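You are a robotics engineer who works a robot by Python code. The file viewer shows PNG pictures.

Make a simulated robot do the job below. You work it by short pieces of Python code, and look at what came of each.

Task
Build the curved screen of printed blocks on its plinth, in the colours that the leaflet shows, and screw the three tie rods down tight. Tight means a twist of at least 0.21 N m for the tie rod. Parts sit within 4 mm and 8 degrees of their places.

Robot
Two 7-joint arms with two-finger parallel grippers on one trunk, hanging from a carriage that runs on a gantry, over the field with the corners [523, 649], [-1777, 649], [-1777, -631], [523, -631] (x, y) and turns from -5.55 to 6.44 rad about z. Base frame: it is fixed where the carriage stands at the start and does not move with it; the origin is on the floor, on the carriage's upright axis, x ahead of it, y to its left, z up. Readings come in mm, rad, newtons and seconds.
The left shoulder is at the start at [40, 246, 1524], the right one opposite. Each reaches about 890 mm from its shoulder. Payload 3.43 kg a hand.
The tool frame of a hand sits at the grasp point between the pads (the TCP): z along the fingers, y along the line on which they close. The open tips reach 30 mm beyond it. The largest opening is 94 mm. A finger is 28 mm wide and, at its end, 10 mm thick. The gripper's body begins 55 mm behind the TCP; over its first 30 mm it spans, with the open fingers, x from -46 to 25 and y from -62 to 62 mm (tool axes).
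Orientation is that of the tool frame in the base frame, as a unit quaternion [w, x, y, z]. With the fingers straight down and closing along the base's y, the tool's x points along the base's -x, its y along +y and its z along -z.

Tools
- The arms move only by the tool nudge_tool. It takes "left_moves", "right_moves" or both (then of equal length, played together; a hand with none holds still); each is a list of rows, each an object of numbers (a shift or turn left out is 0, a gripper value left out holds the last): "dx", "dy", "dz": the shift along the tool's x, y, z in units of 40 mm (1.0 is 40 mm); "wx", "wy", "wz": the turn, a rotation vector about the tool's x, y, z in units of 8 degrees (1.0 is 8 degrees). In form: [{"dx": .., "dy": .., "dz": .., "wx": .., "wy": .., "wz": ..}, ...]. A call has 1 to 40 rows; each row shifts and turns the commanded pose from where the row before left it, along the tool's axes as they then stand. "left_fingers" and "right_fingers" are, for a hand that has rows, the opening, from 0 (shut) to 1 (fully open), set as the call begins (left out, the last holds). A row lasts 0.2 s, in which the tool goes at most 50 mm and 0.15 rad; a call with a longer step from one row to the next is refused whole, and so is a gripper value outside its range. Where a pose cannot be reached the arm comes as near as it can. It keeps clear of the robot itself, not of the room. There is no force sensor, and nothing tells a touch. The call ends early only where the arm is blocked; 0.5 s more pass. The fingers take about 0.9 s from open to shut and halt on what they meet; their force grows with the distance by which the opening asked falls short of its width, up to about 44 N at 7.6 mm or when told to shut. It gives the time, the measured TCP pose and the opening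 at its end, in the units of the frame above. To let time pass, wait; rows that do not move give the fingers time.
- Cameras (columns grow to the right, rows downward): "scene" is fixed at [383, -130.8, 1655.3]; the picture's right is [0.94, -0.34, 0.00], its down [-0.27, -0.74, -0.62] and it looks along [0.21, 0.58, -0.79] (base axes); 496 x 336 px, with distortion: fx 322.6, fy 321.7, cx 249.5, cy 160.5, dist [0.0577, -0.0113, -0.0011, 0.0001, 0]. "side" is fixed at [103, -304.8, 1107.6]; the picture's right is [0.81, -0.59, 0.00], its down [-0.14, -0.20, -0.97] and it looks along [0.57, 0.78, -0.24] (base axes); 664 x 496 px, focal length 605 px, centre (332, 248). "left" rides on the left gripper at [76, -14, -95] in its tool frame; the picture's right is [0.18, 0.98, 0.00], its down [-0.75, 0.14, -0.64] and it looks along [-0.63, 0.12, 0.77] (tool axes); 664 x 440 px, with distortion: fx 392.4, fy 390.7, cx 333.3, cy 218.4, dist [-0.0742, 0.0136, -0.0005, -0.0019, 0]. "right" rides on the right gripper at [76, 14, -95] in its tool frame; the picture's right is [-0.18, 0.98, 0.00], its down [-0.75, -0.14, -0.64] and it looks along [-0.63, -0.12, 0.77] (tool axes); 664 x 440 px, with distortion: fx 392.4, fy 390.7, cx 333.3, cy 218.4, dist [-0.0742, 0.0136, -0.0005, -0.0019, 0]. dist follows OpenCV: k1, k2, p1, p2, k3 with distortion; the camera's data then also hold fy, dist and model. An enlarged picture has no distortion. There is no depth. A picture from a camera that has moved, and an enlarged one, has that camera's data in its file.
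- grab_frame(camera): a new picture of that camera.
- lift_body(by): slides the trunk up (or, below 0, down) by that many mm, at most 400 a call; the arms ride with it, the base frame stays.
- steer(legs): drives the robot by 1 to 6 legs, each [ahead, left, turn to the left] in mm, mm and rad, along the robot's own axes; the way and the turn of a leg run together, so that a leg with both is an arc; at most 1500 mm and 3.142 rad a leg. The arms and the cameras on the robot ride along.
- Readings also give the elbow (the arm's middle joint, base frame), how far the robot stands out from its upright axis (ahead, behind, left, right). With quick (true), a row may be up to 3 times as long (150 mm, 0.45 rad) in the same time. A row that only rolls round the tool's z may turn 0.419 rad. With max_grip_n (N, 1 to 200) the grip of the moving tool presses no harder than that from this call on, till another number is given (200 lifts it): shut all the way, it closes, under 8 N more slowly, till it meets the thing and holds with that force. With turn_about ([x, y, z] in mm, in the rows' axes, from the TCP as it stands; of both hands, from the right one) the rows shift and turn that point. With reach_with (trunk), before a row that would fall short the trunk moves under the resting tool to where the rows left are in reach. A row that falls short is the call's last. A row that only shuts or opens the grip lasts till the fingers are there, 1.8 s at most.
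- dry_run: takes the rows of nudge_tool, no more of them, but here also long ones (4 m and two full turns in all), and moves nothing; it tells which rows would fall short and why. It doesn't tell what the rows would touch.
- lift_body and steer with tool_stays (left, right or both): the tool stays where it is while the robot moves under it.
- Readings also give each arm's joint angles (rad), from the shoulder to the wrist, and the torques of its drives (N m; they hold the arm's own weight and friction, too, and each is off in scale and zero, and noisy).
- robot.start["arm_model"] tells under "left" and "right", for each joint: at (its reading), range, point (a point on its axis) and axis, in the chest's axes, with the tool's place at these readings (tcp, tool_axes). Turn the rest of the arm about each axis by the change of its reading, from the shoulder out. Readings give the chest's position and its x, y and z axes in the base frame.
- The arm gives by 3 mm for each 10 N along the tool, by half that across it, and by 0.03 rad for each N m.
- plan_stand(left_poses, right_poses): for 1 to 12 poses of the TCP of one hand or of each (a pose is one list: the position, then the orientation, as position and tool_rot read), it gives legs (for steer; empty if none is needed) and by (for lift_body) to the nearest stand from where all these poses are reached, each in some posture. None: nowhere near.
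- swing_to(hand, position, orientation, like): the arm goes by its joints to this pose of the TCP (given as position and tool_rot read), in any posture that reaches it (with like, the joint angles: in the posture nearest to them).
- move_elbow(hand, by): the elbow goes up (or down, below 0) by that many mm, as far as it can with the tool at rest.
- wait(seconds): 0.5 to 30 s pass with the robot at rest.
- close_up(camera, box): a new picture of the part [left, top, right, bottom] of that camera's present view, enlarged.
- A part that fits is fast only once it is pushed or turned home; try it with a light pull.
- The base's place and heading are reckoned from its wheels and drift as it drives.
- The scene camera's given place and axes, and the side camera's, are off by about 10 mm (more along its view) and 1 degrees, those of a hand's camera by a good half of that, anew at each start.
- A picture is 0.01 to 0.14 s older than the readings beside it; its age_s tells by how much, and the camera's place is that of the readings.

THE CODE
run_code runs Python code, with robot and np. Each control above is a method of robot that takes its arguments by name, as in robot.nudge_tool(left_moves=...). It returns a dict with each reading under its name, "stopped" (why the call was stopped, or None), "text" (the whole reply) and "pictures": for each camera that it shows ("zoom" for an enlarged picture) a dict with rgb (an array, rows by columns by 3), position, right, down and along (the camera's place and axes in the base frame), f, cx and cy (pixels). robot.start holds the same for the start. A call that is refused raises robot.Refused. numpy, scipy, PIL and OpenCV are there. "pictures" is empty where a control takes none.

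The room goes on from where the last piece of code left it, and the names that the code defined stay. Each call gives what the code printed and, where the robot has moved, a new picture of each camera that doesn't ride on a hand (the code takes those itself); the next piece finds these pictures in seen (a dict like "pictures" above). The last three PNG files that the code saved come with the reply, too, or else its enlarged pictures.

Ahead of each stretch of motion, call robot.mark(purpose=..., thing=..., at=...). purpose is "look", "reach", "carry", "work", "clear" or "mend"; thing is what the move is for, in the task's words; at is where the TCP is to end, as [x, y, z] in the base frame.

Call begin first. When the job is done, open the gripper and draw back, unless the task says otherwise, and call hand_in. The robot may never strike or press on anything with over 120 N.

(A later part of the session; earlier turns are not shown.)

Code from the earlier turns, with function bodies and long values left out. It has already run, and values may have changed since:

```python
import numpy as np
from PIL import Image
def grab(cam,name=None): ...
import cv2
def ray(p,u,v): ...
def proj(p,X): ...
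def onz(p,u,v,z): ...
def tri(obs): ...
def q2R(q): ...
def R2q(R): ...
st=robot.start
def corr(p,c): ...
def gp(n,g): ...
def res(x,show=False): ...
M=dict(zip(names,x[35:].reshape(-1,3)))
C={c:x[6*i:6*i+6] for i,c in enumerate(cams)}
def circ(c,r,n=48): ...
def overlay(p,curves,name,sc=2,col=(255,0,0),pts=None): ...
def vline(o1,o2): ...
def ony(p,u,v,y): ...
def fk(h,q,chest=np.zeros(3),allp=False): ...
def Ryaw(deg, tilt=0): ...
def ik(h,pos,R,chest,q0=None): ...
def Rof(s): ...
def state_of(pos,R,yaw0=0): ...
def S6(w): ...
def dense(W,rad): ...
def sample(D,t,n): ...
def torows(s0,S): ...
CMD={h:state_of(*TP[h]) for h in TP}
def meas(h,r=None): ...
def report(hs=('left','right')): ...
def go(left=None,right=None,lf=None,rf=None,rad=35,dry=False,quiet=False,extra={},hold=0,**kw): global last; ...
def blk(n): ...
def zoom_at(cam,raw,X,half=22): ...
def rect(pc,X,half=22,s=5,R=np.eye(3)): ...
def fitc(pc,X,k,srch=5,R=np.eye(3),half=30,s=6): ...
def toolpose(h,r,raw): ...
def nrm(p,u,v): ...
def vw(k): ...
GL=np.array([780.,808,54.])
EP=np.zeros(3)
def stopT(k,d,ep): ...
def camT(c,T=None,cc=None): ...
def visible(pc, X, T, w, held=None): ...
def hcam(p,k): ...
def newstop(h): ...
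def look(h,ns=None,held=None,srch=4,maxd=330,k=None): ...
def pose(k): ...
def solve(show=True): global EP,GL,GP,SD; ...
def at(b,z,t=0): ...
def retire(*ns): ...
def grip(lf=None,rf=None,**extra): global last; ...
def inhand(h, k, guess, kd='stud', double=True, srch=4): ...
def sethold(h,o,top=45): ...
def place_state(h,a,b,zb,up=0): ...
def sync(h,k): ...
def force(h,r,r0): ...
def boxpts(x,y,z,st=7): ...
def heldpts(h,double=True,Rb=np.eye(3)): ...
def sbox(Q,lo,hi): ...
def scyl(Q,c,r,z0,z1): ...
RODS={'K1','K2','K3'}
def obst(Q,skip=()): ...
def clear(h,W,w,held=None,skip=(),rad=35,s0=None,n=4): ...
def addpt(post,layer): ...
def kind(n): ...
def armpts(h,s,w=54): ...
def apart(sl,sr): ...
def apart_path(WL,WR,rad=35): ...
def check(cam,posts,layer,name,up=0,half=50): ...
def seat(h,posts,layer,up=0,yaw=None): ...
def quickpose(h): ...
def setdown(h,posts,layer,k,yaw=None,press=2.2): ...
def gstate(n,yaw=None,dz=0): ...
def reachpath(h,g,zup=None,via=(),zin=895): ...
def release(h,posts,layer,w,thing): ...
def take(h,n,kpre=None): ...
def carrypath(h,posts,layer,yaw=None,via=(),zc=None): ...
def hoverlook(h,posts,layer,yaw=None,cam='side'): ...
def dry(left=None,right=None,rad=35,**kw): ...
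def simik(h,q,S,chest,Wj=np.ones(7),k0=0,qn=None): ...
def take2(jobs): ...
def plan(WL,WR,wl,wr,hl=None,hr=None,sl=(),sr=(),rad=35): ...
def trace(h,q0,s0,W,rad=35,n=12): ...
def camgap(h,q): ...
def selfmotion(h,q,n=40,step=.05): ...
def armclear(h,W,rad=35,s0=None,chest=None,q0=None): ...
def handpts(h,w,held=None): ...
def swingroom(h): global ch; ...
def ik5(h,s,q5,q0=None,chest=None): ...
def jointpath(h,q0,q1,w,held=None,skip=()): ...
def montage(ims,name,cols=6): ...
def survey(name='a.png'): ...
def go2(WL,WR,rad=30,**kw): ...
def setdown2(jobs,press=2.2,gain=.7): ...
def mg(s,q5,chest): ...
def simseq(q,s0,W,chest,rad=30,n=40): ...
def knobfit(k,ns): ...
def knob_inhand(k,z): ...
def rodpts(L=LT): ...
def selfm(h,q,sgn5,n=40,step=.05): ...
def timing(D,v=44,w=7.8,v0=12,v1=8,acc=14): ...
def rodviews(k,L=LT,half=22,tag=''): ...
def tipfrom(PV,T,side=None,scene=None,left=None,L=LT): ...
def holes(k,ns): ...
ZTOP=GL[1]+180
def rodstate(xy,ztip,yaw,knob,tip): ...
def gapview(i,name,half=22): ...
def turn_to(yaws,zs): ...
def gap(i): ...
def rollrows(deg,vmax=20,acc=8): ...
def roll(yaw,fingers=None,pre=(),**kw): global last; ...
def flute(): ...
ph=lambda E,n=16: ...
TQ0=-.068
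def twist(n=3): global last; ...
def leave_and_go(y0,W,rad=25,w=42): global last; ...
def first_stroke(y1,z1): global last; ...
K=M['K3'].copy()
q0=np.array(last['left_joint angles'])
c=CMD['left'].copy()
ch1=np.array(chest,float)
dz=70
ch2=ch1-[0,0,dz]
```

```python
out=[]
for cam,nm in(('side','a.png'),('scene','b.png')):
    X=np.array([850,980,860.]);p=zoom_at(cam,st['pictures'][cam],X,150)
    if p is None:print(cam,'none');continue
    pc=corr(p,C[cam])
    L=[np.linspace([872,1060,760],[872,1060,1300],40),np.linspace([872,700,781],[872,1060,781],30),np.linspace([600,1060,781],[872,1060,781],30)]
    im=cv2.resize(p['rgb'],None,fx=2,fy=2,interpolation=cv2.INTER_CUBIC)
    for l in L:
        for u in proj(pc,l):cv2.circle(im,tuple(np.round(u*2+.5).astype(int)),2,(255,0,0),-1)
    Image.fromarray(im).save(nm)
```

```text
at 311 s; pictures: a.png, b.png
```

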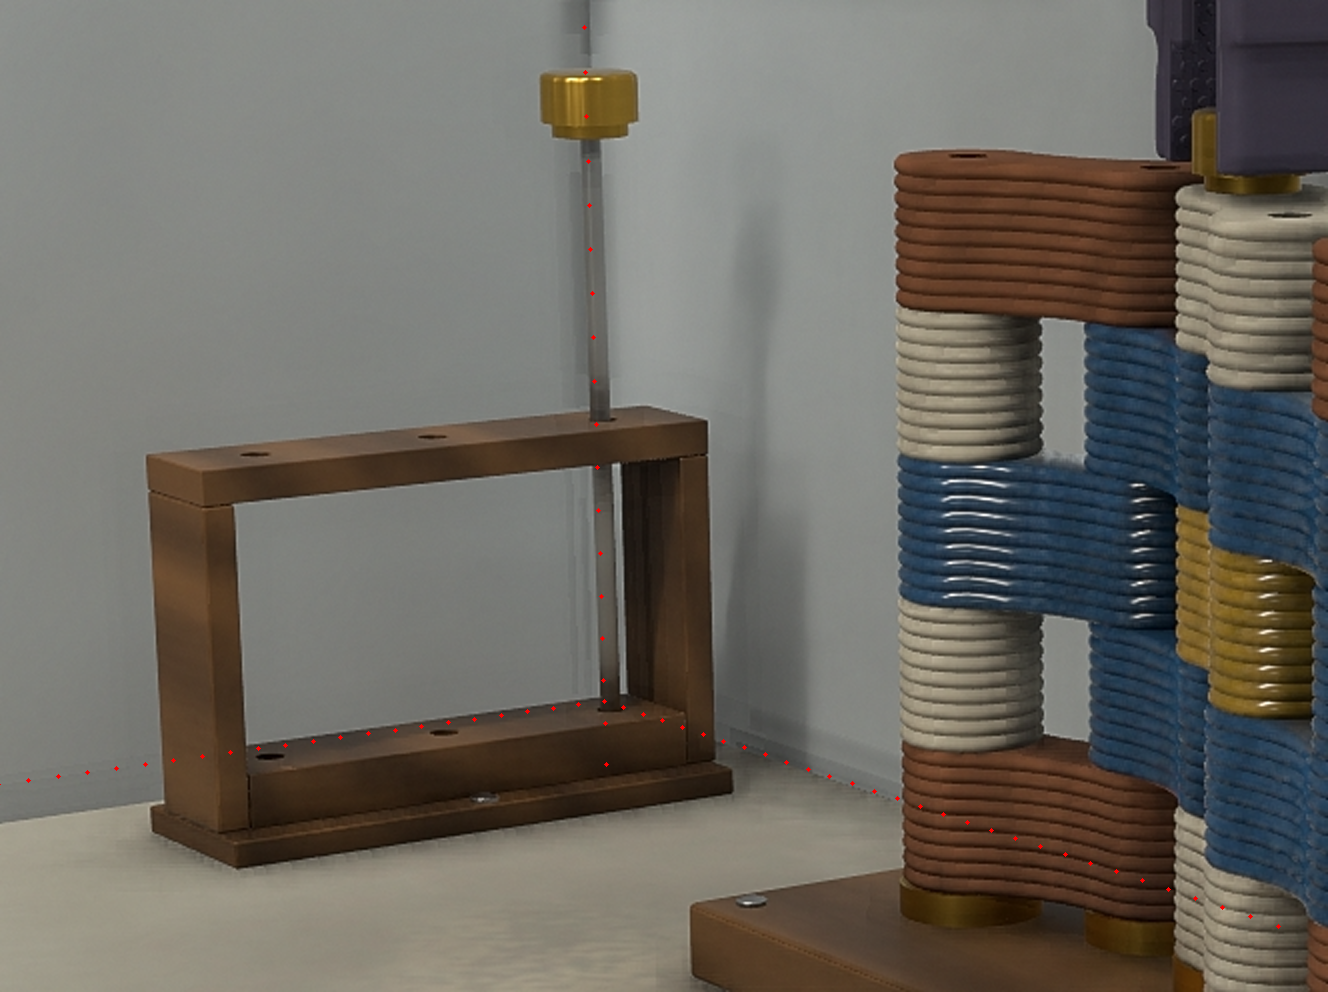

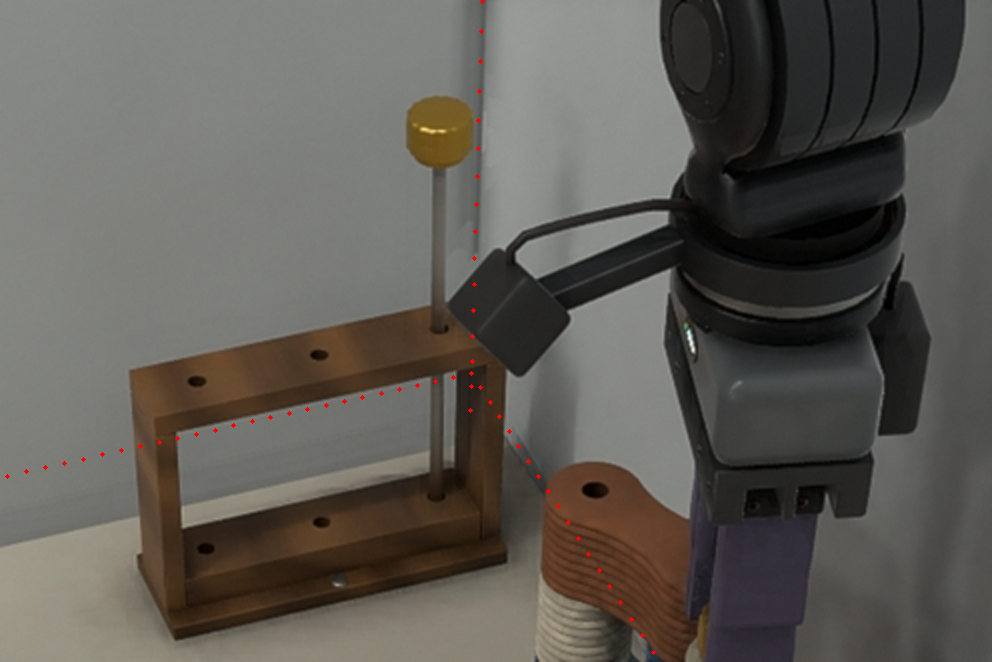

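```python
W=[[c[0],c[1],1075,100,0,0],[K[0]-25,K[1]-120,1102,100,0,0],[K[0],K[1],1104,90,0,0]]
rows,qp=leave_and_go(100,W)
clear('left',W,42,rad=25,s0=np.r_[c[:3],100,0,0])
robot.mark(purpose='reach',thing='tie rod',at=[float(K[0]),float(K[1]),float(K[2]+17)])
last=robot.nudge_tool(left_moves=rows,left_fingers=42/94,max_grip_n=200);CMD['left']=S6(W[-1]);report(['left'])
print(np.round(last['left_joint angles'],2),np.round(qp,2),last['stopped'],last['chest position'])
k=newstop('left');print(pose(k))
o,ims=knobfit(k,['K3']);montage(ims,'a.png')
```

```text
23 rows every row is in reach
 clear left wall 4@1.00, knob3 7@0.00, post3 10@0.00, post4 13@0.00
  left at [ 807.2   944.   1104.5    90.16    0.16   -0.16] err [-0.95  1.08  0.5   0.16  0.16 -0.16] w 41.6 tq [17.58  7.82  1.72  8.98 -0.2   0.   -0.02]
  t 316.9 chest [276.5, 456.0, 1624.6] stopped None
[ 0.5   0.33  0.39  0.9  -0.74 -1.45  1.81] [ 0.49  0.33  0.4   0.91 -0.73 -1.45  1.79] None [276.5, 456.0, 1624.6]
[ 806.86  944.54 1105.09   90.14    0.23   -0.24]
K3 [-1.05 -0.05  0.  ] 4.0
at 317 s; pictures: scene, side, a.png
```

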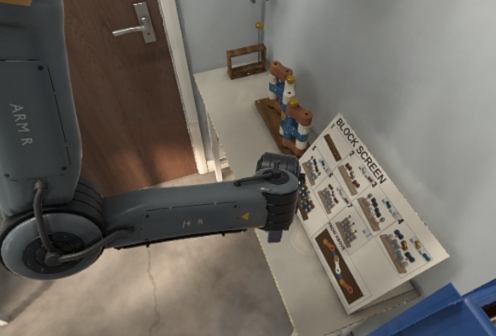

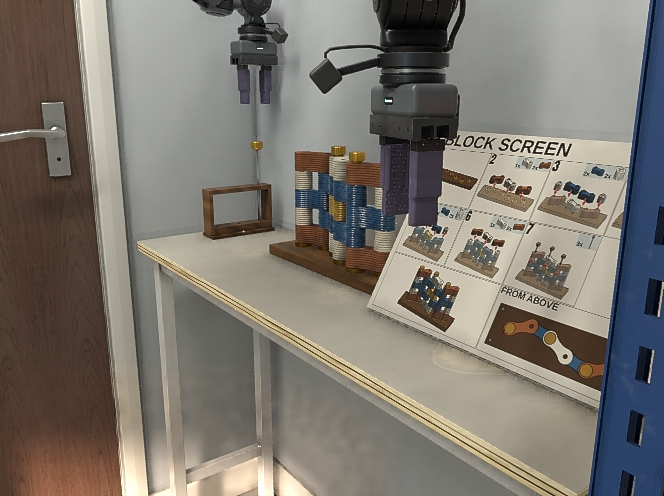

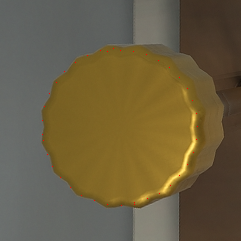

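```python
last=robot.lift_body(by=-70);print(last['stopped'],last['chest position'],last['clock'])
chest=np.array(last['chest position']);CMD['right'][2]-=70;CMD['left'][2]-=70
k=newstop('left');print(pose(k),np.round(last['left_joint angles'],2))
o,ims=knobfit(k,['K3']);montage(ims,'a.png')
X=np.r_[K[:2],1020];p=zoom_at('side',grab('side') if False else st['pictures']['side'],X,90);Image.fromarray(p['rgb']).save('b.png')
```

```text
None [274.4, 456.1, 1555.8] 318.3
[ 807.67  945.07 1035.39   90.12    0.25   -0.16] [ 0.49  0.33  0.39  0.9  -0.75 -1.45  1.82]
K3 [0.05 1.1  0.  ] 4.0
at 318 s; pictures: scene, side, a.png, b.png
```

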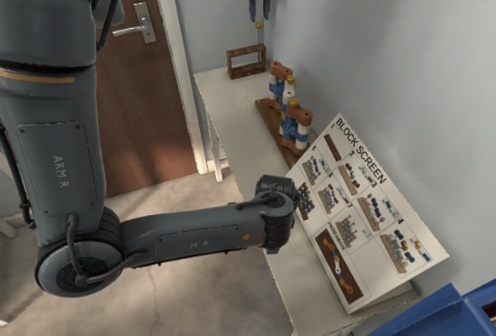

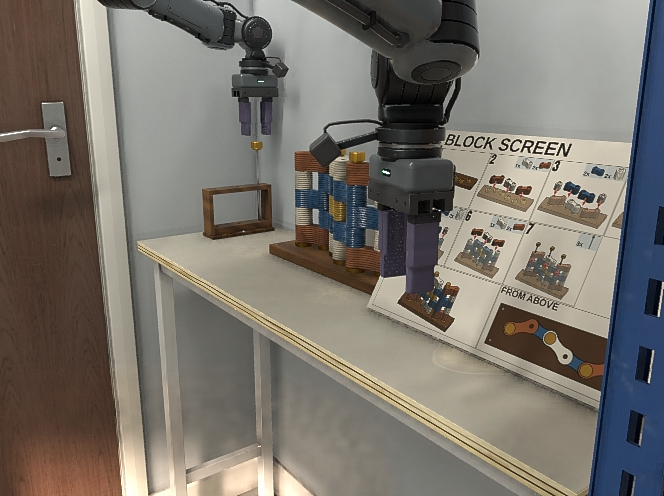

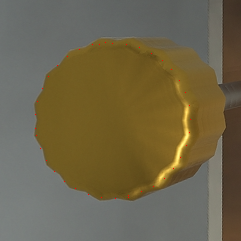

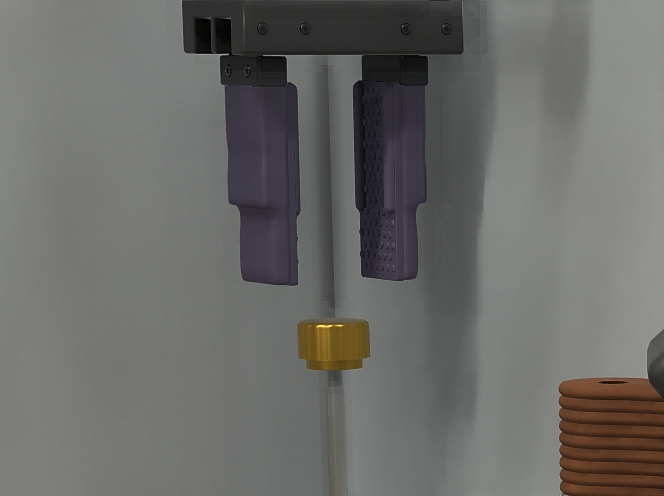

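```python
sync('left',k);Kf=o['K3']
g=[Kf[0],Kf[1],Kf[2]+17,90,0,0]
print(simseq(last['left_joint angles'],CMD['left'],[g],chest),dry([g]))
go2([g],None,rad=10)
grip(lf=0,max_grip_n=200)
RODS.discard('K3')
k=newstop('left');print(pose(k));knob,v=knob_inhand(k,17.5);Image.fromarray(v).save('a.png')
r0=last
```

```text
(array([ 0.5 ,  0.36,  0.31,  0.8 , -0.68, -1.34,  1.79]), 'q2 0.33 q4 0.80 q5 -0.75/-0.68 q6 -1.45 q7 1.82 cg 74 elbowy 830 w5x 733') True
2 rows
  left at [ 806.5   943.5  1008.2    90.16   -0.      0.16] err [-1.1  -0.52  0.11  0.16 -0.    0.16] w 41.6 tq [17.    7.71  2.77  8.9  -0.2  -0.06 -0.01]
  t 319.2 chest [274.3, 456.2, 1555.7] stopped None
  posture left [0.5, 0.36, 0.31, 0.8, -0.68, -1.34, 1.78] off the prediction by 0.01
  left at [ 806.2   942.7  1007.5    90.16   -0.      0.16] err [-1.4  -1.32 -0.59  0.16 -0.    0.16] w 26.9 tq [17.59  8.41  1.99  8.81 -0.16  0.   -0.06]
  t 320.2 chest [274.3, 456.1, 1555.7] stopped None
[ 806.87  943.91 1007.8    90.18    0.05    0.17]
 knob in hand [-0.35  0.3  17.5 ] 2.7
at 320 s; pictures: scene, side, a.png
```

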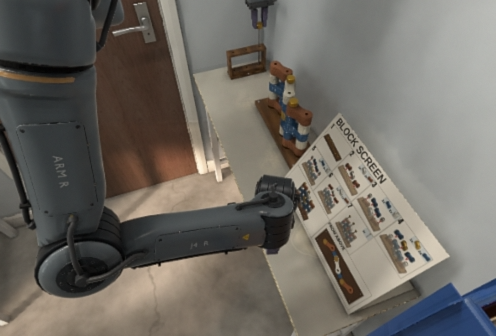

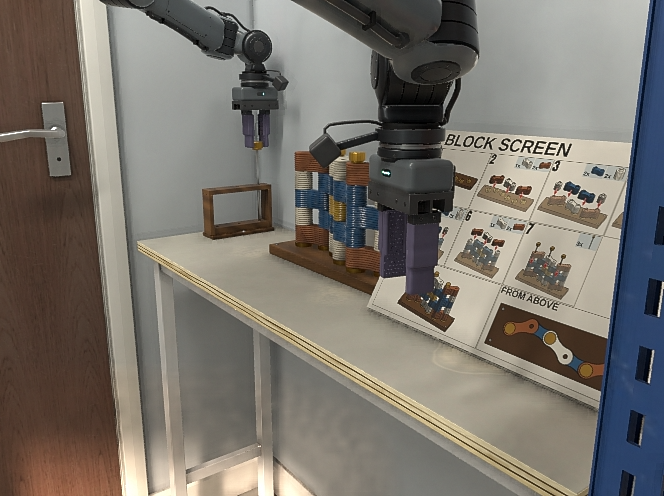

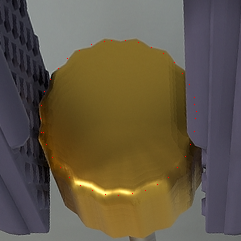

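```python
knob,v=knob_inhand(k,16.8);LT=16.8+201.1
robot.mark(purpose='carry',thing='tie rod',at=[772.,694.,1025.])
z0=last['chest position'][2]
last=robot.lift_body(by=72);print(last['stopped'],last['chest position'],last['clock'],last['left_width'],last['text'][:300])
chest=np.array(last['chest position']);CMD['right'][2]+=72;CMD['left'][2]+=72
k=newstop('left');print(pose(k),CMD['left'],np.round(last['left_joint angles'],2))
X=np.r_[K[:2],950];p=zoom_at('side',st['pictures']['side'],X,140);Image.fromarray(p['rgb']).save('b.png')
c=CMD['left'].copy();q0=np.array(last['left_joint angles'])
W=[[c[0],c[1],1160,90,0,0],[770,765,1160,114,0,0]]
q,t=simseq(q0,c,W,chest,rad=15);print(t,np.round(q,2));clear('left',W,27,held=rodpts(LT),rad=15,n=6)
q4,t=simseq(q,S6(W[-1]),[[770,760,1213,114,0,0],[772,694,1213,114,0,0]],chest);print('| hover',t,np.round(q4,2))
```

```text
knob in hand [ 0.1  0.1 16.8] 2.7
None [274.7, 455.3, 1628.1] 321.6 26.9 clock: 321.6
left_position: [807.6, 941.9, 1078.4]
left_tool_rot: [-0.001, 0.708, -0.706, 0.001]
left_width: 26.9
left_joint angles: [0.504, 0.361, 0.305, 0.796, -0.696, -1.332, 1.808]
left_joint torques: [17.8, 8.41, 2.52, 9.5, -0.19, -0.08, 0.0]
left_elbow: [495.9, 830.6, 1366.5]
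right_position: [
[ 807.48  942.68 1078.69   90.19    0.01    0.19] [ 807.6   944.02 1080.09   90.      0.      0.  ] [ 0.5   0.36  0.3   0.8  -0.7  -1.33  1.81]
q2 -0.07 q4 0.80 q5 -0.89/-0.70 q6 -1.81 q7 2.35 cg 66 elbowy 829 w5x 734 [ 0.27 -0.07  0.37  1.52 -0.73 -1.81  2.35]
 clear left rack -22@0.00, wall 5@0.00, far 49@0.00, post1 50@1.00, table 86@0.00, post2 101@1.00
| hover q2 -0.19 q4 1.53 q5 -0.73/-0.70 q6 -1.97 q7 2.43 cg 67 elbowy 689 w5x 707 [ 0.29 -0.19  0.28  1.65 -0.7  -1.97  2.43]
at 322 s; pictures: scene, side, b.png
```

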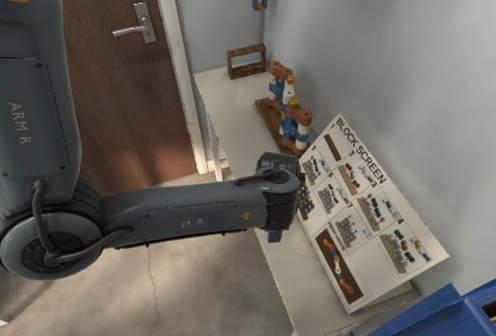

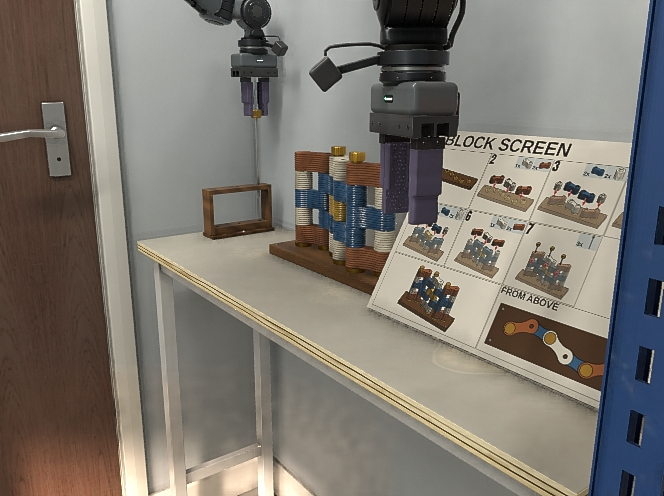

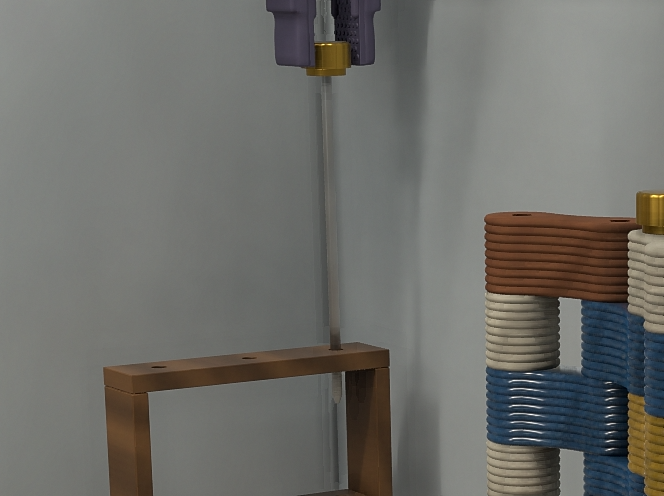

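```python
W=[[c[0],c[1],1150,90,0,0],[771,762,1190,114,0,0]]
q,t=simseq(q0,c,W,chest,rad=15);print(t,np.round(q,2));clear('left',W,27,held=rodpts(LT),rad=15,n=6)
assert dry(W,rad=15)
go2(W,None,rad=15)
k=newstop('left');print(pose(k));knob,v=knob_inhand(k,16.8)
PV,T=rodviews(k,LT);ho=holes(k,['TC1_5'] if 'TC1_5' in M else [])
print([n for n in M if n.startswith('TC')])
```

```text
q2 -0.12 q4 0.80 q5 -0.88/-0.70 q6 -1.91 q7 2.33 cg 67 elbowy 830 w5x 734 [ 0.3  -0.12  0.41  1.59 -0.74 -1.91  2.33]
 clear left rack -22@0.00, wall 5@0.00, post1 47@1.00, far 49@0.00, table 86@0.00, post2 98@1.00
10 rows
  left at [ 769.6   762.2  1188.9   113.83    0.1    -0.06] err [-1.4   0.2  -1.1  -0.17  0.1  -0.06] w 26.9 tq [16.3   0.38 -1.17  9.09 -0.06  0.03 -0.12]
  t 324.1 chest [274.7, 455.3, 1628.1] stopped None
  posture left [0.3, -0.12, 0.41, 1.6, -0.72, -1.91, 2.31] off the prediction by 0.02
[ 770.99  762.41 1189.37  113.82    0.11    0.02]
 knob in hand [ 0.05  0.1  16.8 ] 2.4
side tip expected at [332.4 258.5] (496, 664, 3)
scene tip expected at [247.2 169.8] (331, 496, 3)
left tip expected at [318.  164.2] (441, 664, 3)
['TC3_5', 'TC4_5', 'TC1_5', 'TC2_5', 'TC5_5', 'TC6_5']
at 324 s; pictures: scene, side, b.png
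```

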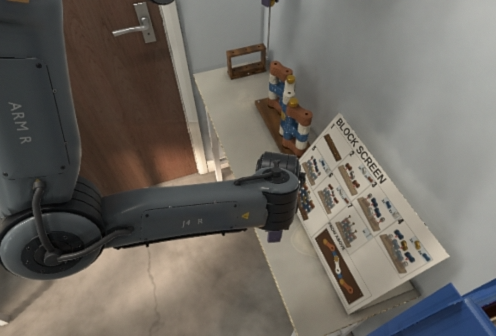

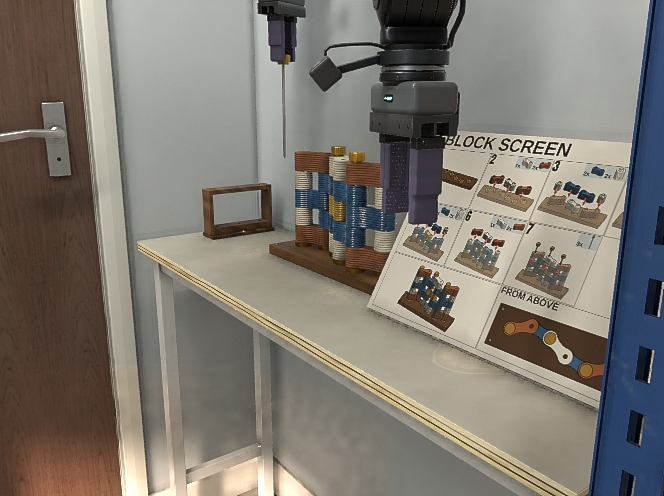

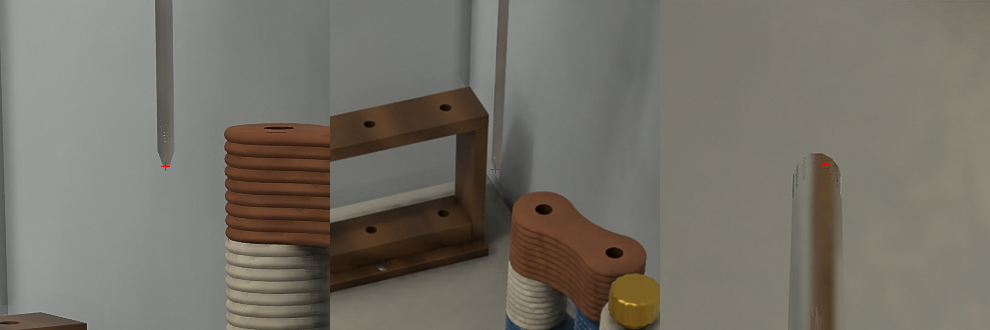

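```python
tip=tipfrom(PV,T,(165.5,167),(165,172),(157,176),LT);print(tip)
h5=M['P1'][:2]+[.9,-.2];print(h5,M['TC1_5'])
sync('left',k);c=CMD['left'].copy();q0=np.array(last['left_joint angles'])
s=rodstate(h5,ZTOP+6,114,knob,tip);print(s)
W=[[c[0],c[1]-8,s[2]+1,114,s[4],s[5]],s]
q,t=simseq(q0,c,W,chest,rad=15);print(t,np.round(q,3));clear('left',W,27,held=rodpts(LT),rad=15,n=6);print(dry(W,rad=15));swingroom('left')
```

```text
tip by the hand camera [ -0.36  -0.93 212.9 ]
  residual px [-0.6  1.8]
  residual px [-0.9  4.1]
[ -0.36  -0.93 217.9 ]
[771.98 694.56] [771.  694.8 989.5]
[ 772.12  694.71 1213.4   114.     -0.12   -0.29]
q2 -0.19 q4 1.60 q5 -0.72/-0.70 q6 -1.98 q7 2.42 cg 66 elbowy 674 w5x 708 [ 0.29 -0.19  0.29  1.65 -0.7  -1.98  2.42]
 clear left post1 6@1.00, wall 20@1.00, post2 33@1.00, post3 81@1.00, knob3 85@1.00, post4 129@1.00
True
 swing room left elbow y 651.0 790.0 wrist x max 724.0 z min 1345.0
at 324 s; pictures: scene, side
```

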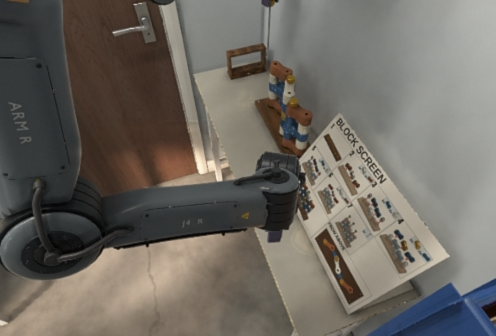

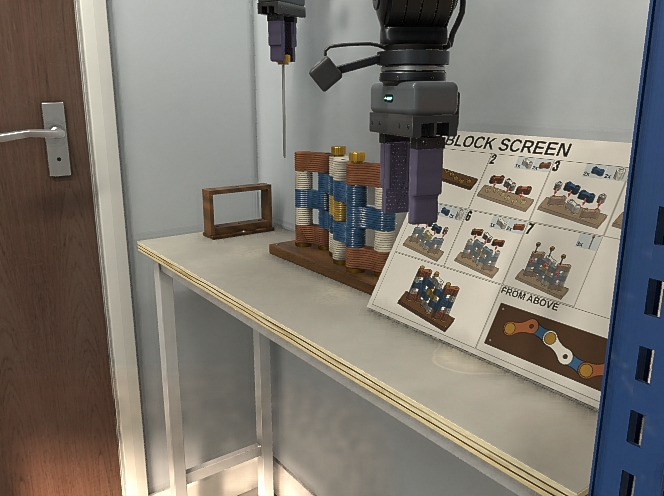

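```python
tip[2]=218.4;LT=218.4
s=rodstate(h5,ZTOP+6,114,knob,tip);W=[[c[0],c[1]-8,s[2]+2,114,s[4],s[5]],s]
go2(W,None,rad=15)
k=newstop('left');print(pose(k))
T=stopT(k,np.zeros(6),EP);print('tip world',T[0]+T[1]@tip)
PV,T=rodviews(k,LT);ho=holes(k,['TC1_5','TC2_5'])
```

```text
5 rows
  left at [ 773.6   693.4  1214.2   114.5    -0.25   -0.39] err [ 1.48 -1.31  0.3   0.5  -0.13 -0.09] w 26.9 tq [15.79 -2.09 -1.27  8.95 -0.08  0.07 -0.1 ]
  t 325.4 chest [274.7, 455.2, 1627.9] stopped None
  posture left [0.28, -0.17, 0.25, 1.66, -0.61, -1.97, 2.37] off the prediction by 0.09
[ 772.9   693.34 1214.16  114.45   -0.27   -0.42]
tip world [772.59 692.44 995.76]
side tip expected at [332.3 256.3] (496, 664, 3)
scene tip expected at [249.5 168.5] (331, 496, 3)
left tip expected at [336.2 166.1] (441, 664, 3)
  TC1_5 [1.65 0.2  0.  ] 4.0
at 325 s; pictures: scene, side, b.png, c.png
```

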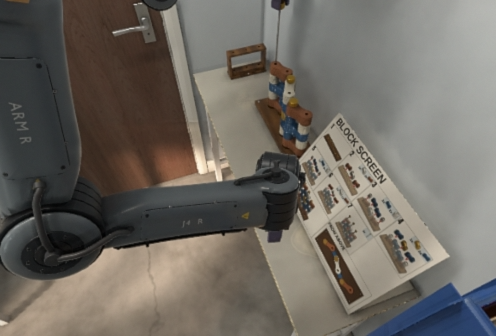

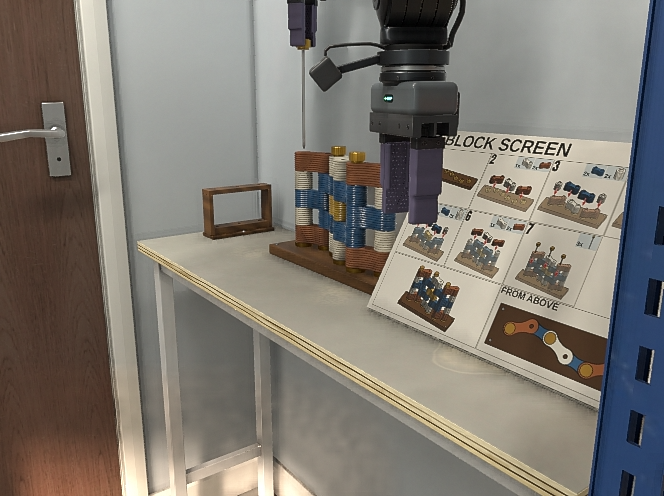

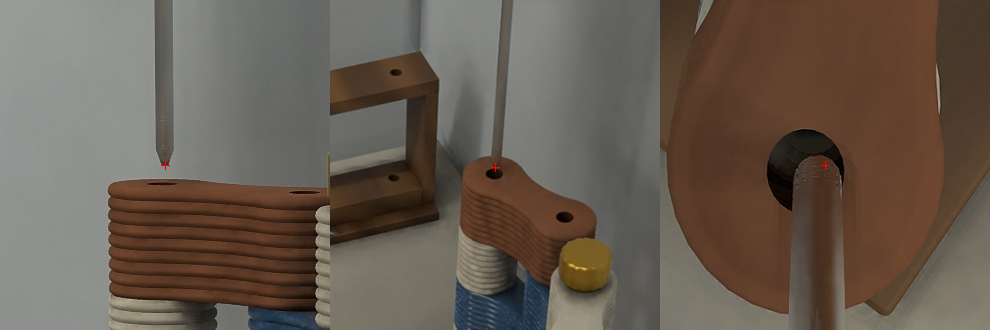

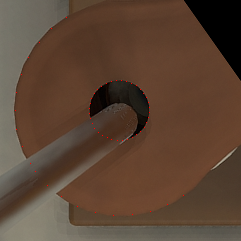

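```python
sync('left',k);h5=np.array([772.3,694.7]);c=CMD['left'].copy();q0=np.array(last['left_joint angles']);r0=last
W=[rodstate(h5,ZTOP+1,114.5,knob,tip),rodstate(h5,ZTOP-40,115,knob,tip),rodstate(h5,GL[1]+14,116,knob,tip)]
q,t=simseq(q0,c,W,chest,rad=3);print(t,np.round(q,3));assert dry(W,rad=3,v=22)
clear('left',W,27,rad=3,n=4)
go2(W,None,rad=3,v=22,v0=4,acc=5)
k=newstop('left');print(pose(k));T=stopT(k,np.zeros(6),EP);print('tip world',T[0]+T[1]@tip)
knob2,v=knob_inhand(k,16.8);gapview(1,'a.png',half=30);r0=last
```

```text
q2 -0.17 q4 1.20 q5 -0.61/-0.52 q6 -1.96 q7 2.53 cg 68 elbowy 723 w5x 706 [ 0.25  0.06 -0.    1.2  -0.52 -1.44  2.53]
 clear left wall 17@1.00, post1 22@1.00, post2 32@1.00, post3 69@1.00
11 rows
  left at [ 771.9   694.6  1041.2   115.83   -0.13    0.22] err [-0.53 -0.26 -0.7  -0.17 -0.02  0.51] w 26.9 tq [15.32  1.06  1.08 10.04 -0.01  0.05 -0.04]
  t 327.9 chest [274.7, 455.3, 1628.3] stopped None
  posture left [0.24, 0.07, -0.01, 1.21, -0.52, -1.43, 2.53] off the prediction by 0.01
[ 772.    695.17 1041.44  115.76   -0.07    0.13]
tip world [773.24 695.86 823.04]
 knob in hand [ 0.05  0.1  16.8 ] 2.6
at 328 s; pictures: scene, side, a.png
```

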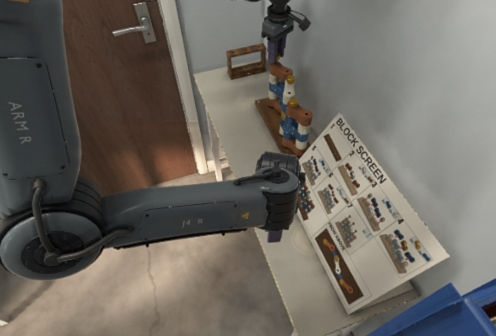

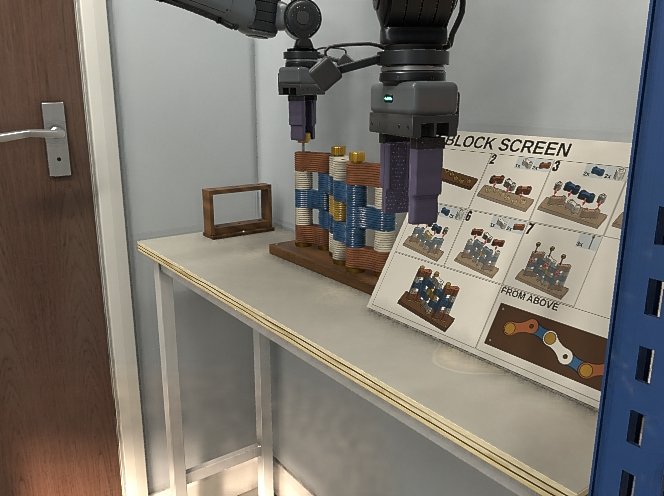

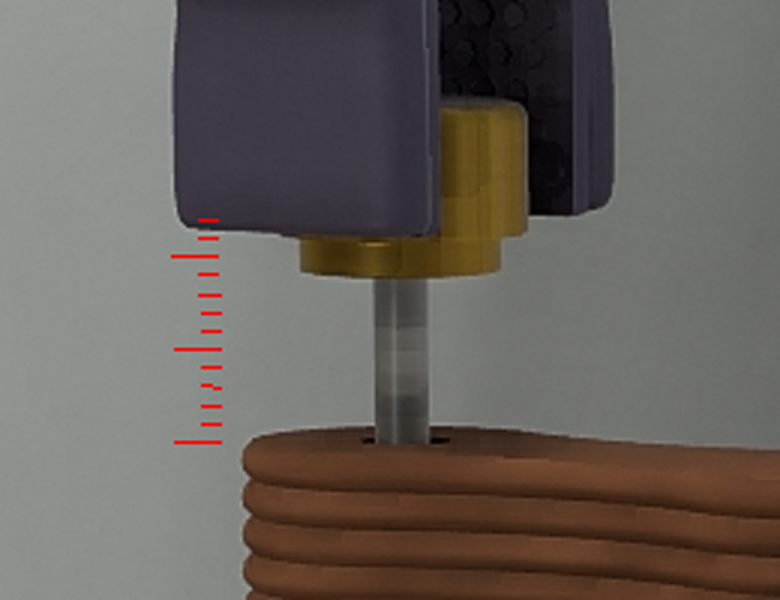

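```python
zt=GL[1]-3.2
go2([rodstate(h5,zt,116,knob,tip)],None,rad=3,v=8,v0=6,v1=4)
k=newstop('left');print(pose(k));T=stopT(k,np.zeros(6),EP);print('tip world',T[0]+T[1]@tip)
print('force',force('left',last,r0),'gap',gap(1));gapview(1,'a.png');knob2,v=knob_inhand(k,16.8)
```

```text
3 rows
  left at [ 770.6   694.4  1027.    115.83   -0.06   -0.1 ] err [-1.83 -0.46  2.3  -0.17  0.05  0.2 ] w 26.9 tq [15.34  0.33  1.92  8.88  0.14  1.19 -0.02]
  t 328.9 chest [274.5, 455.4, 1628.5] stopped None
  posture left [0.26, 0.08, -0.04, 1.15, -0.5, -1.38, 2.52] off the prediction by 0.01
[ 771.09  695.26 1027.17  115.78   -0.02   -0.11]
tip world [771.42 695.72 808.77]
force [-6.71  0.61  8.71] gap 4.25
 knob in hand [-0.2  0.1 16.8] 2.6
at 329 s; pictures: scene, side, a.png
```

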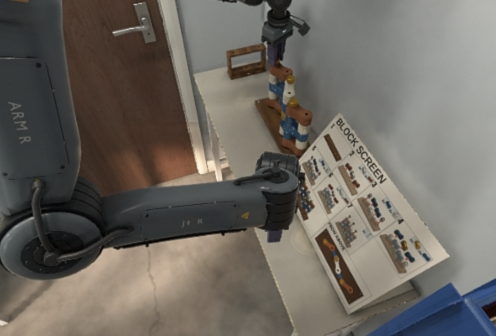

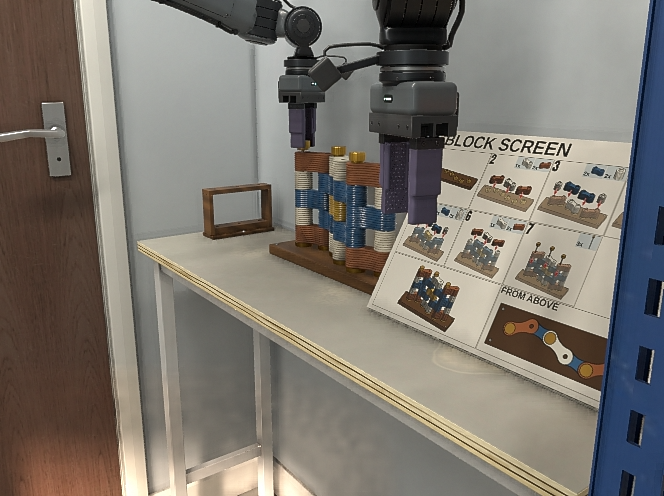

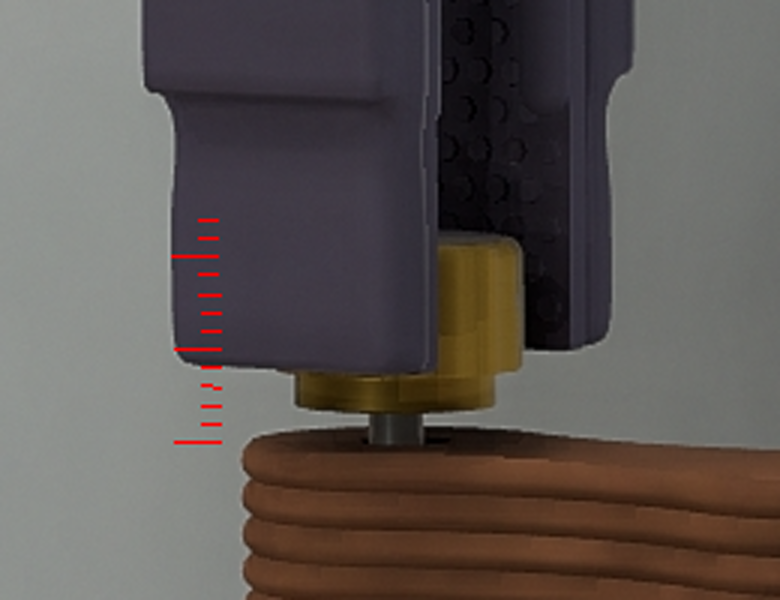

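```python
print(simseq(last['left_joint angles'],CMD['left'],[rodstate(h5,zt,-135,knob,tip)],chest,n=80))
robot.mark(purpose='work',thing='tie rod',at=CMD['left'][:3].tolist())
first_stroke(-135,zt)
print('gap',gap(1),'twist',TQ0-last['left_joint torques'][6]);gapview(1,'a.png')
k=newstop('left');print(pose(k));kn2,v=knob_inhand(k,16.8);T=stopT(k,np.zeros(6),EP);print('knob world',T[0]+T[1]@kn2)
```

```text
(array([ 0.78,  0.47, -1.21,  0.98, -1.09, -0.52, -0.54]), 'q2 0.08 q4 0.96 q5 -1.13/-0.51 q6 -1.38 q7 2.52 cg 62 elbowy 829 w5x 780')
  left at [ 771.1   695.8  1026.2  -135.08    0.04   -0.11] err [-1.01  1.03  1.5  -0.08  0.16  0.19] w 26.9 tq [18.88  2.6   6.15  3.06  0.7  -0.09 -0.15]
  t 335.5 chest [274.7, 455.4, 1628.1] stopped None
[0.78, 0.469, -1.203, 0.977, -1.096, -0.522, -0.548]
gap 3.5 twist 0.08199999999999999
[ 770.92  695.98 1026.21 -135.13    0.06   -0.12]
 knob in hand [-0.2  0.1 16.8] 2.4
knob world [ 770.86  695.73 1009.41]
at 335 s; pictures: scene, side, a.png
```

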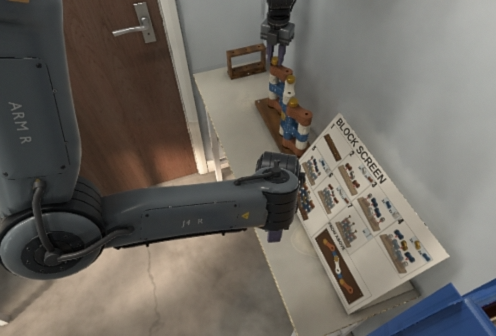

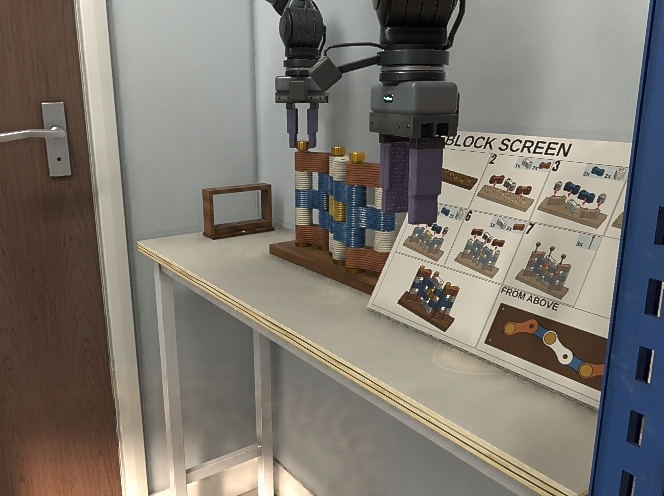

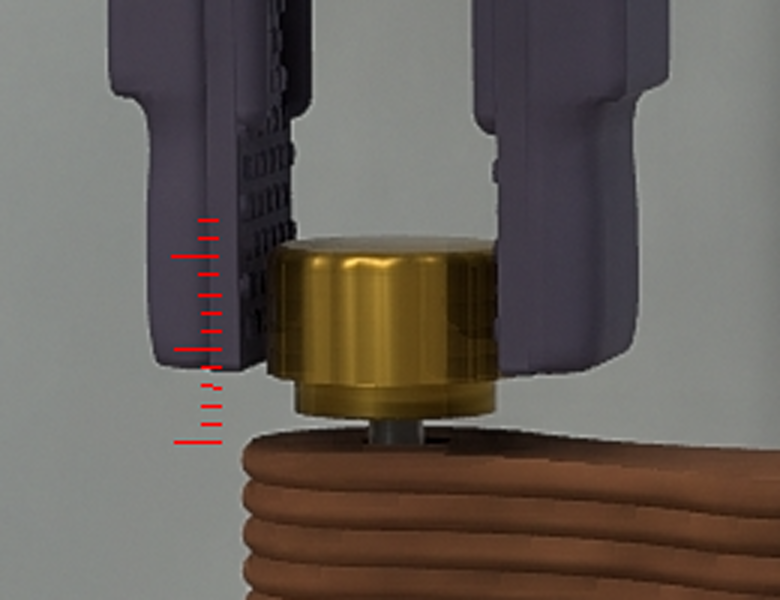

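```python
s=np.array([771.1,695.4,ZTOP+34.5,-135,0,0]);pre=torows(CMD['left'],[s]);CMD['left']=s.copy()
roll(116,41,pre)
k=newstop('left');print(pose(k));M['KP1']=np.r_[771.,695.5,ZTOP+17.2+3.5];o,ims=knobfit(k,['KP1']);print(o,'gap',gap(1));gapview(1,'a.png');
```

```text
rows 17 dt 4.2 at [ 771.5   695.65 1023.18  115.73    0.3     0.1 ] w 40.8 tq7 -0.01 q [ 0.26  0.09 -0.05  1.14 -0.51 -1.37  2.54] None
[ 771.5   695.65 1023.18  115.73    0.3     0.1 ]
KP1 [ 1.05 -1.35  0.  ] 3.8
{'KP1': array([ 772.05,  694.15, 1010.2 ])} gap 3.58
at 340 s; pictures: scene, side, a.png
```

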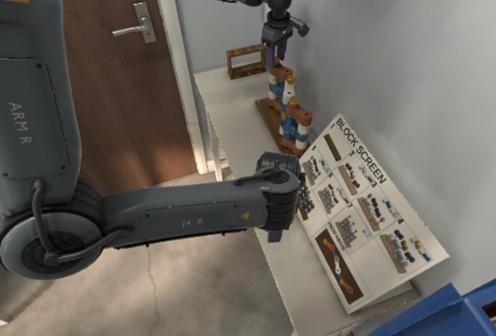

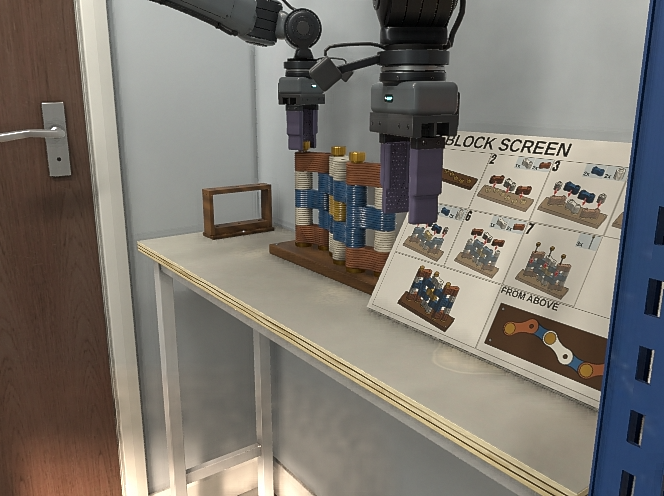

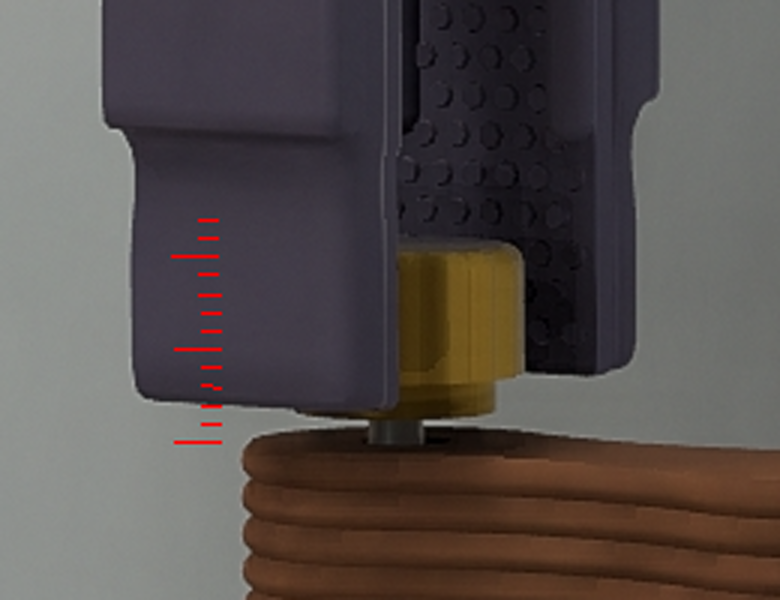

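```python
TOT=251
for i in range(4):
    roll(-135,0,max_grip_n=200);TOT+=251
    g_=gap(1);tw=TQ0-last['left_joint torques'][6];print('TOT',TOT,'gap',g_,'twist %.2f'%tw)
    if tw>.15 or g_ is None or g_>4.25-TOT/360+.6:break
    if i<3:roll(116,41)
gapview(1,'a.png');
```

```text
rows 16 dt 4.0 at [ 771.42  695.06 1022.64 -135.57    0.3     0.05] w 26.7 tq7 -0.09 q [ 0.79  0.46 -1.22  0.96 -1.09 -0.5  -0.56] None
TOT 502 gap 2.65 twist 0.02
 rows 16 dt 4.1 at [ 770.14  695.84 1023.25  115.58    0.06   -0.13] w 40.6 tq7 -0.09 q [ 0.26  0.09 -0.05  1.14 -0.53 -1.37  2.56] None
 rows 16 dt 4.0 at [ 771.59  694.77 1023.08 -135.61    0.04   -0.08] w 26.4 tq7 0.01 q [ 0.79  0.47 -1.24  0.97 -1.08 -0.5  -0.55] None
TOT 753 gap 1.85 twist -0.08
 rows 16 dt 4.5 at [ 772.19  695.9  1024.65  115.87    0.26    0.07] w 41.3 tq7 -0.09 q [ 0.26  0.09 -0.05  1.13 -0.53 -1.37  2.56] None
 rows 16 dt 4.0 at [ 771.14  695.04 1023.11 -135.63    0.13    0.01] w 26.7 tq7 0.05 q [ 0.8   0.46 -1.25  0.96 -1.08 -0.49 -0.54] None
TOT 1004 gap 1.15 twist -0.12
 rows 16 dt 4.1 at [ 771.04  695.7  1024.15  115.71   -0.13    0.06] w 41.7 tq7 -0.03 q [ 0.27  0.1  -0.05  1.13 -0.57 -1.36  2.6 ] None
 rows 16 dt 4.0 at [ 771.05  695.09 1022.97 -135.46    0.06   -0.08] w 26.8 tq7 -0.06 q [ 0.8   0.47 -1.25  0.97 -1.08 -0.49 -0.54] None
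TOT 1255 gap 0.55 twist -0.01
at 368 s; pictures: scene, side, a.png
```

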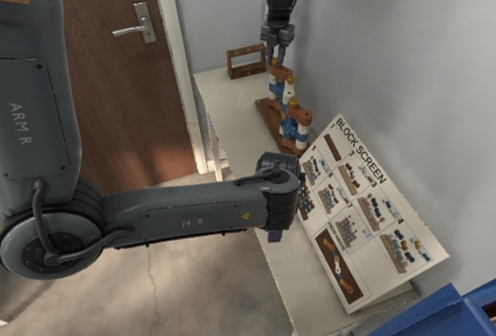

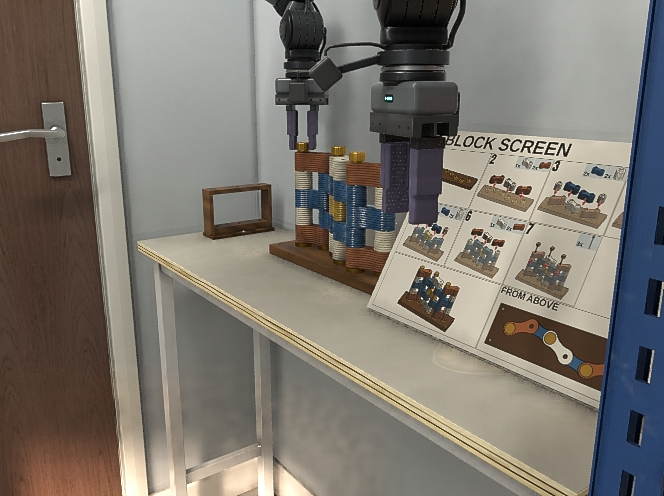

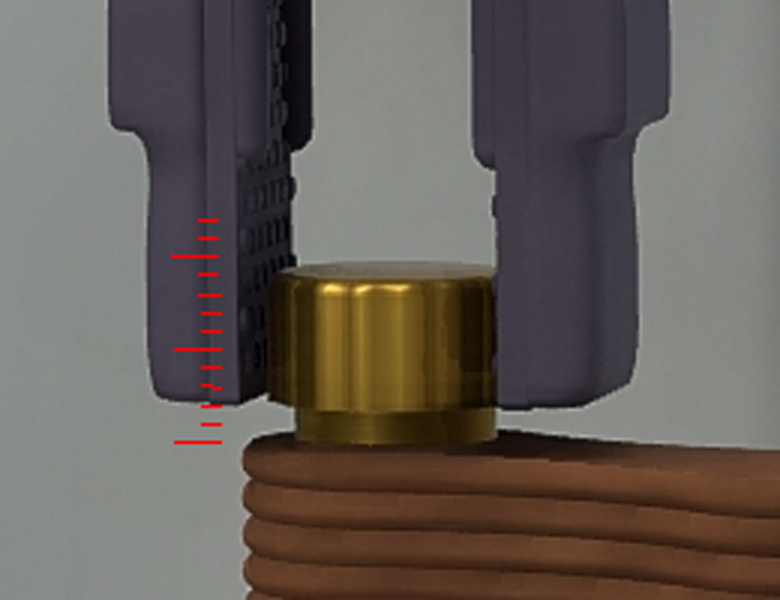

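```python
roll(116,41)
roll(-135,0,max_grip_n=30);TOT+=251
g_=gap(1);tw=TQ0-last['left_joint torques'][6];print('TOT',TOT,'gap',g_,'twist %.2f'%tw)
gapview(1,'a.png');
```

```text
rows 16 dt 3.9 at [ 771.77  696.08 1024.2   115.96   -0.     -0.08] w 40.7 tq7 -0.11 q [ 0.27  0.1  -0.06  1.13 -0.57 -1.36  2.61] None
 rows 16 dt 4.2 at [ 772.67  696.18 1024.08 -134.88   -0.26   -0.12] w 26.9 tq7 -0.34 q [ 0.8   0.47 -1.25  0.97 -1.08 -0.5  -0.53] None
TOT 1506 gap 0.0 twist 0.27
at 376 s; pictures: scene, side, a.png
```

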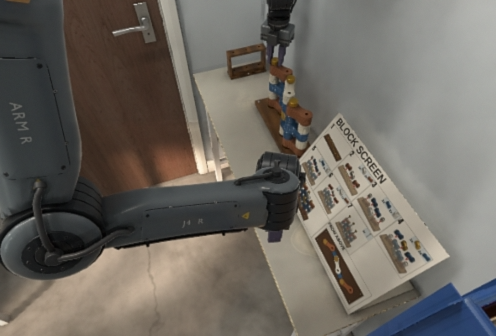

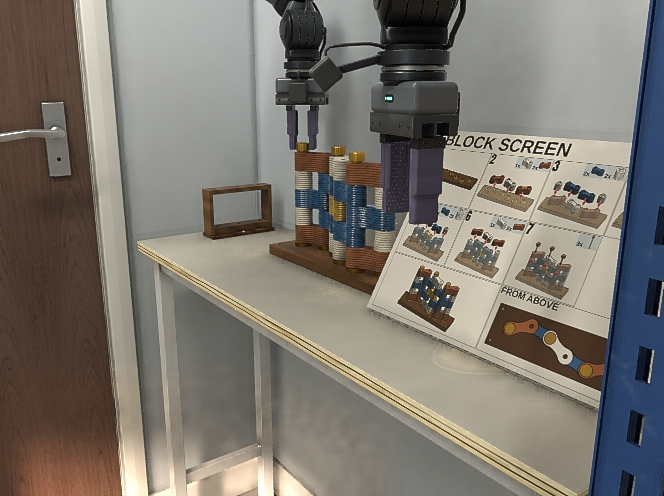

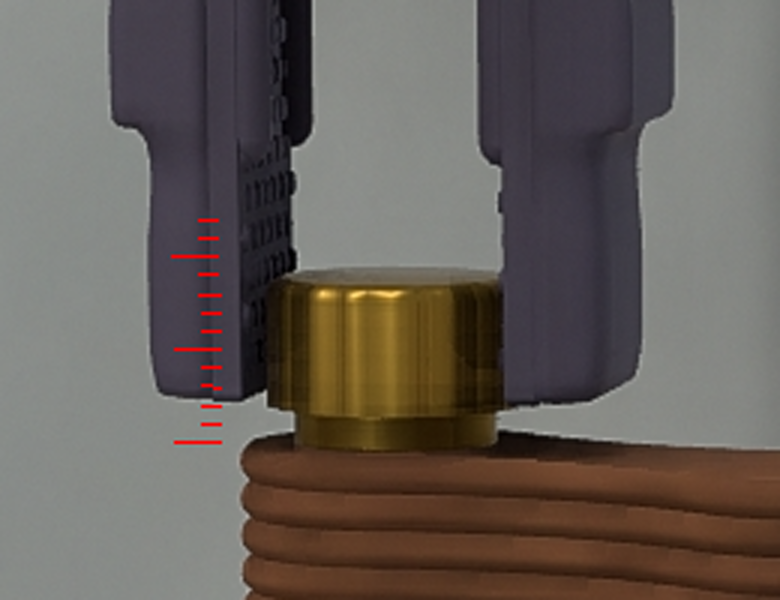

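```python
im0,a,E0=flute();print('ph0',ph(E0))
roll(-75,41)
im1,a,E1=flute();print('ph open',ph(E1))
roll(-90,0,max_grip_n=200)
tw=TQ0-last['left_joint torques'][6];im2,a,E2=flute();print('twist',tw,'ph',ph(E2))
Image.fromarray(np.hstack([im0,im1,im2])).save('a.png')
```

```text
ph0 -8.121083627144836
 rows 6 dt 2.0 at [ 771.12  695.81 1024.75  -75.32   -0.11   -0.01] w 41.1 tq7 -0.11 q [ 0.67  0.43 -0.94  0.95 -1.12 -0.69  0.34] None
ph open 2.7082005692803763
 rows 3 dt 1.4 at [ 771.19  696.2  1025.03  -89.57   -0.09   -0.06] w 27.0 tq7 -0.48 q [ 0.7   0.44 -1.01  0.95 -1.11 -0.65  0.13] None
twist 0.412 ph 6.623553705969686
at 380 s; pictures: scene, side, a.png
```

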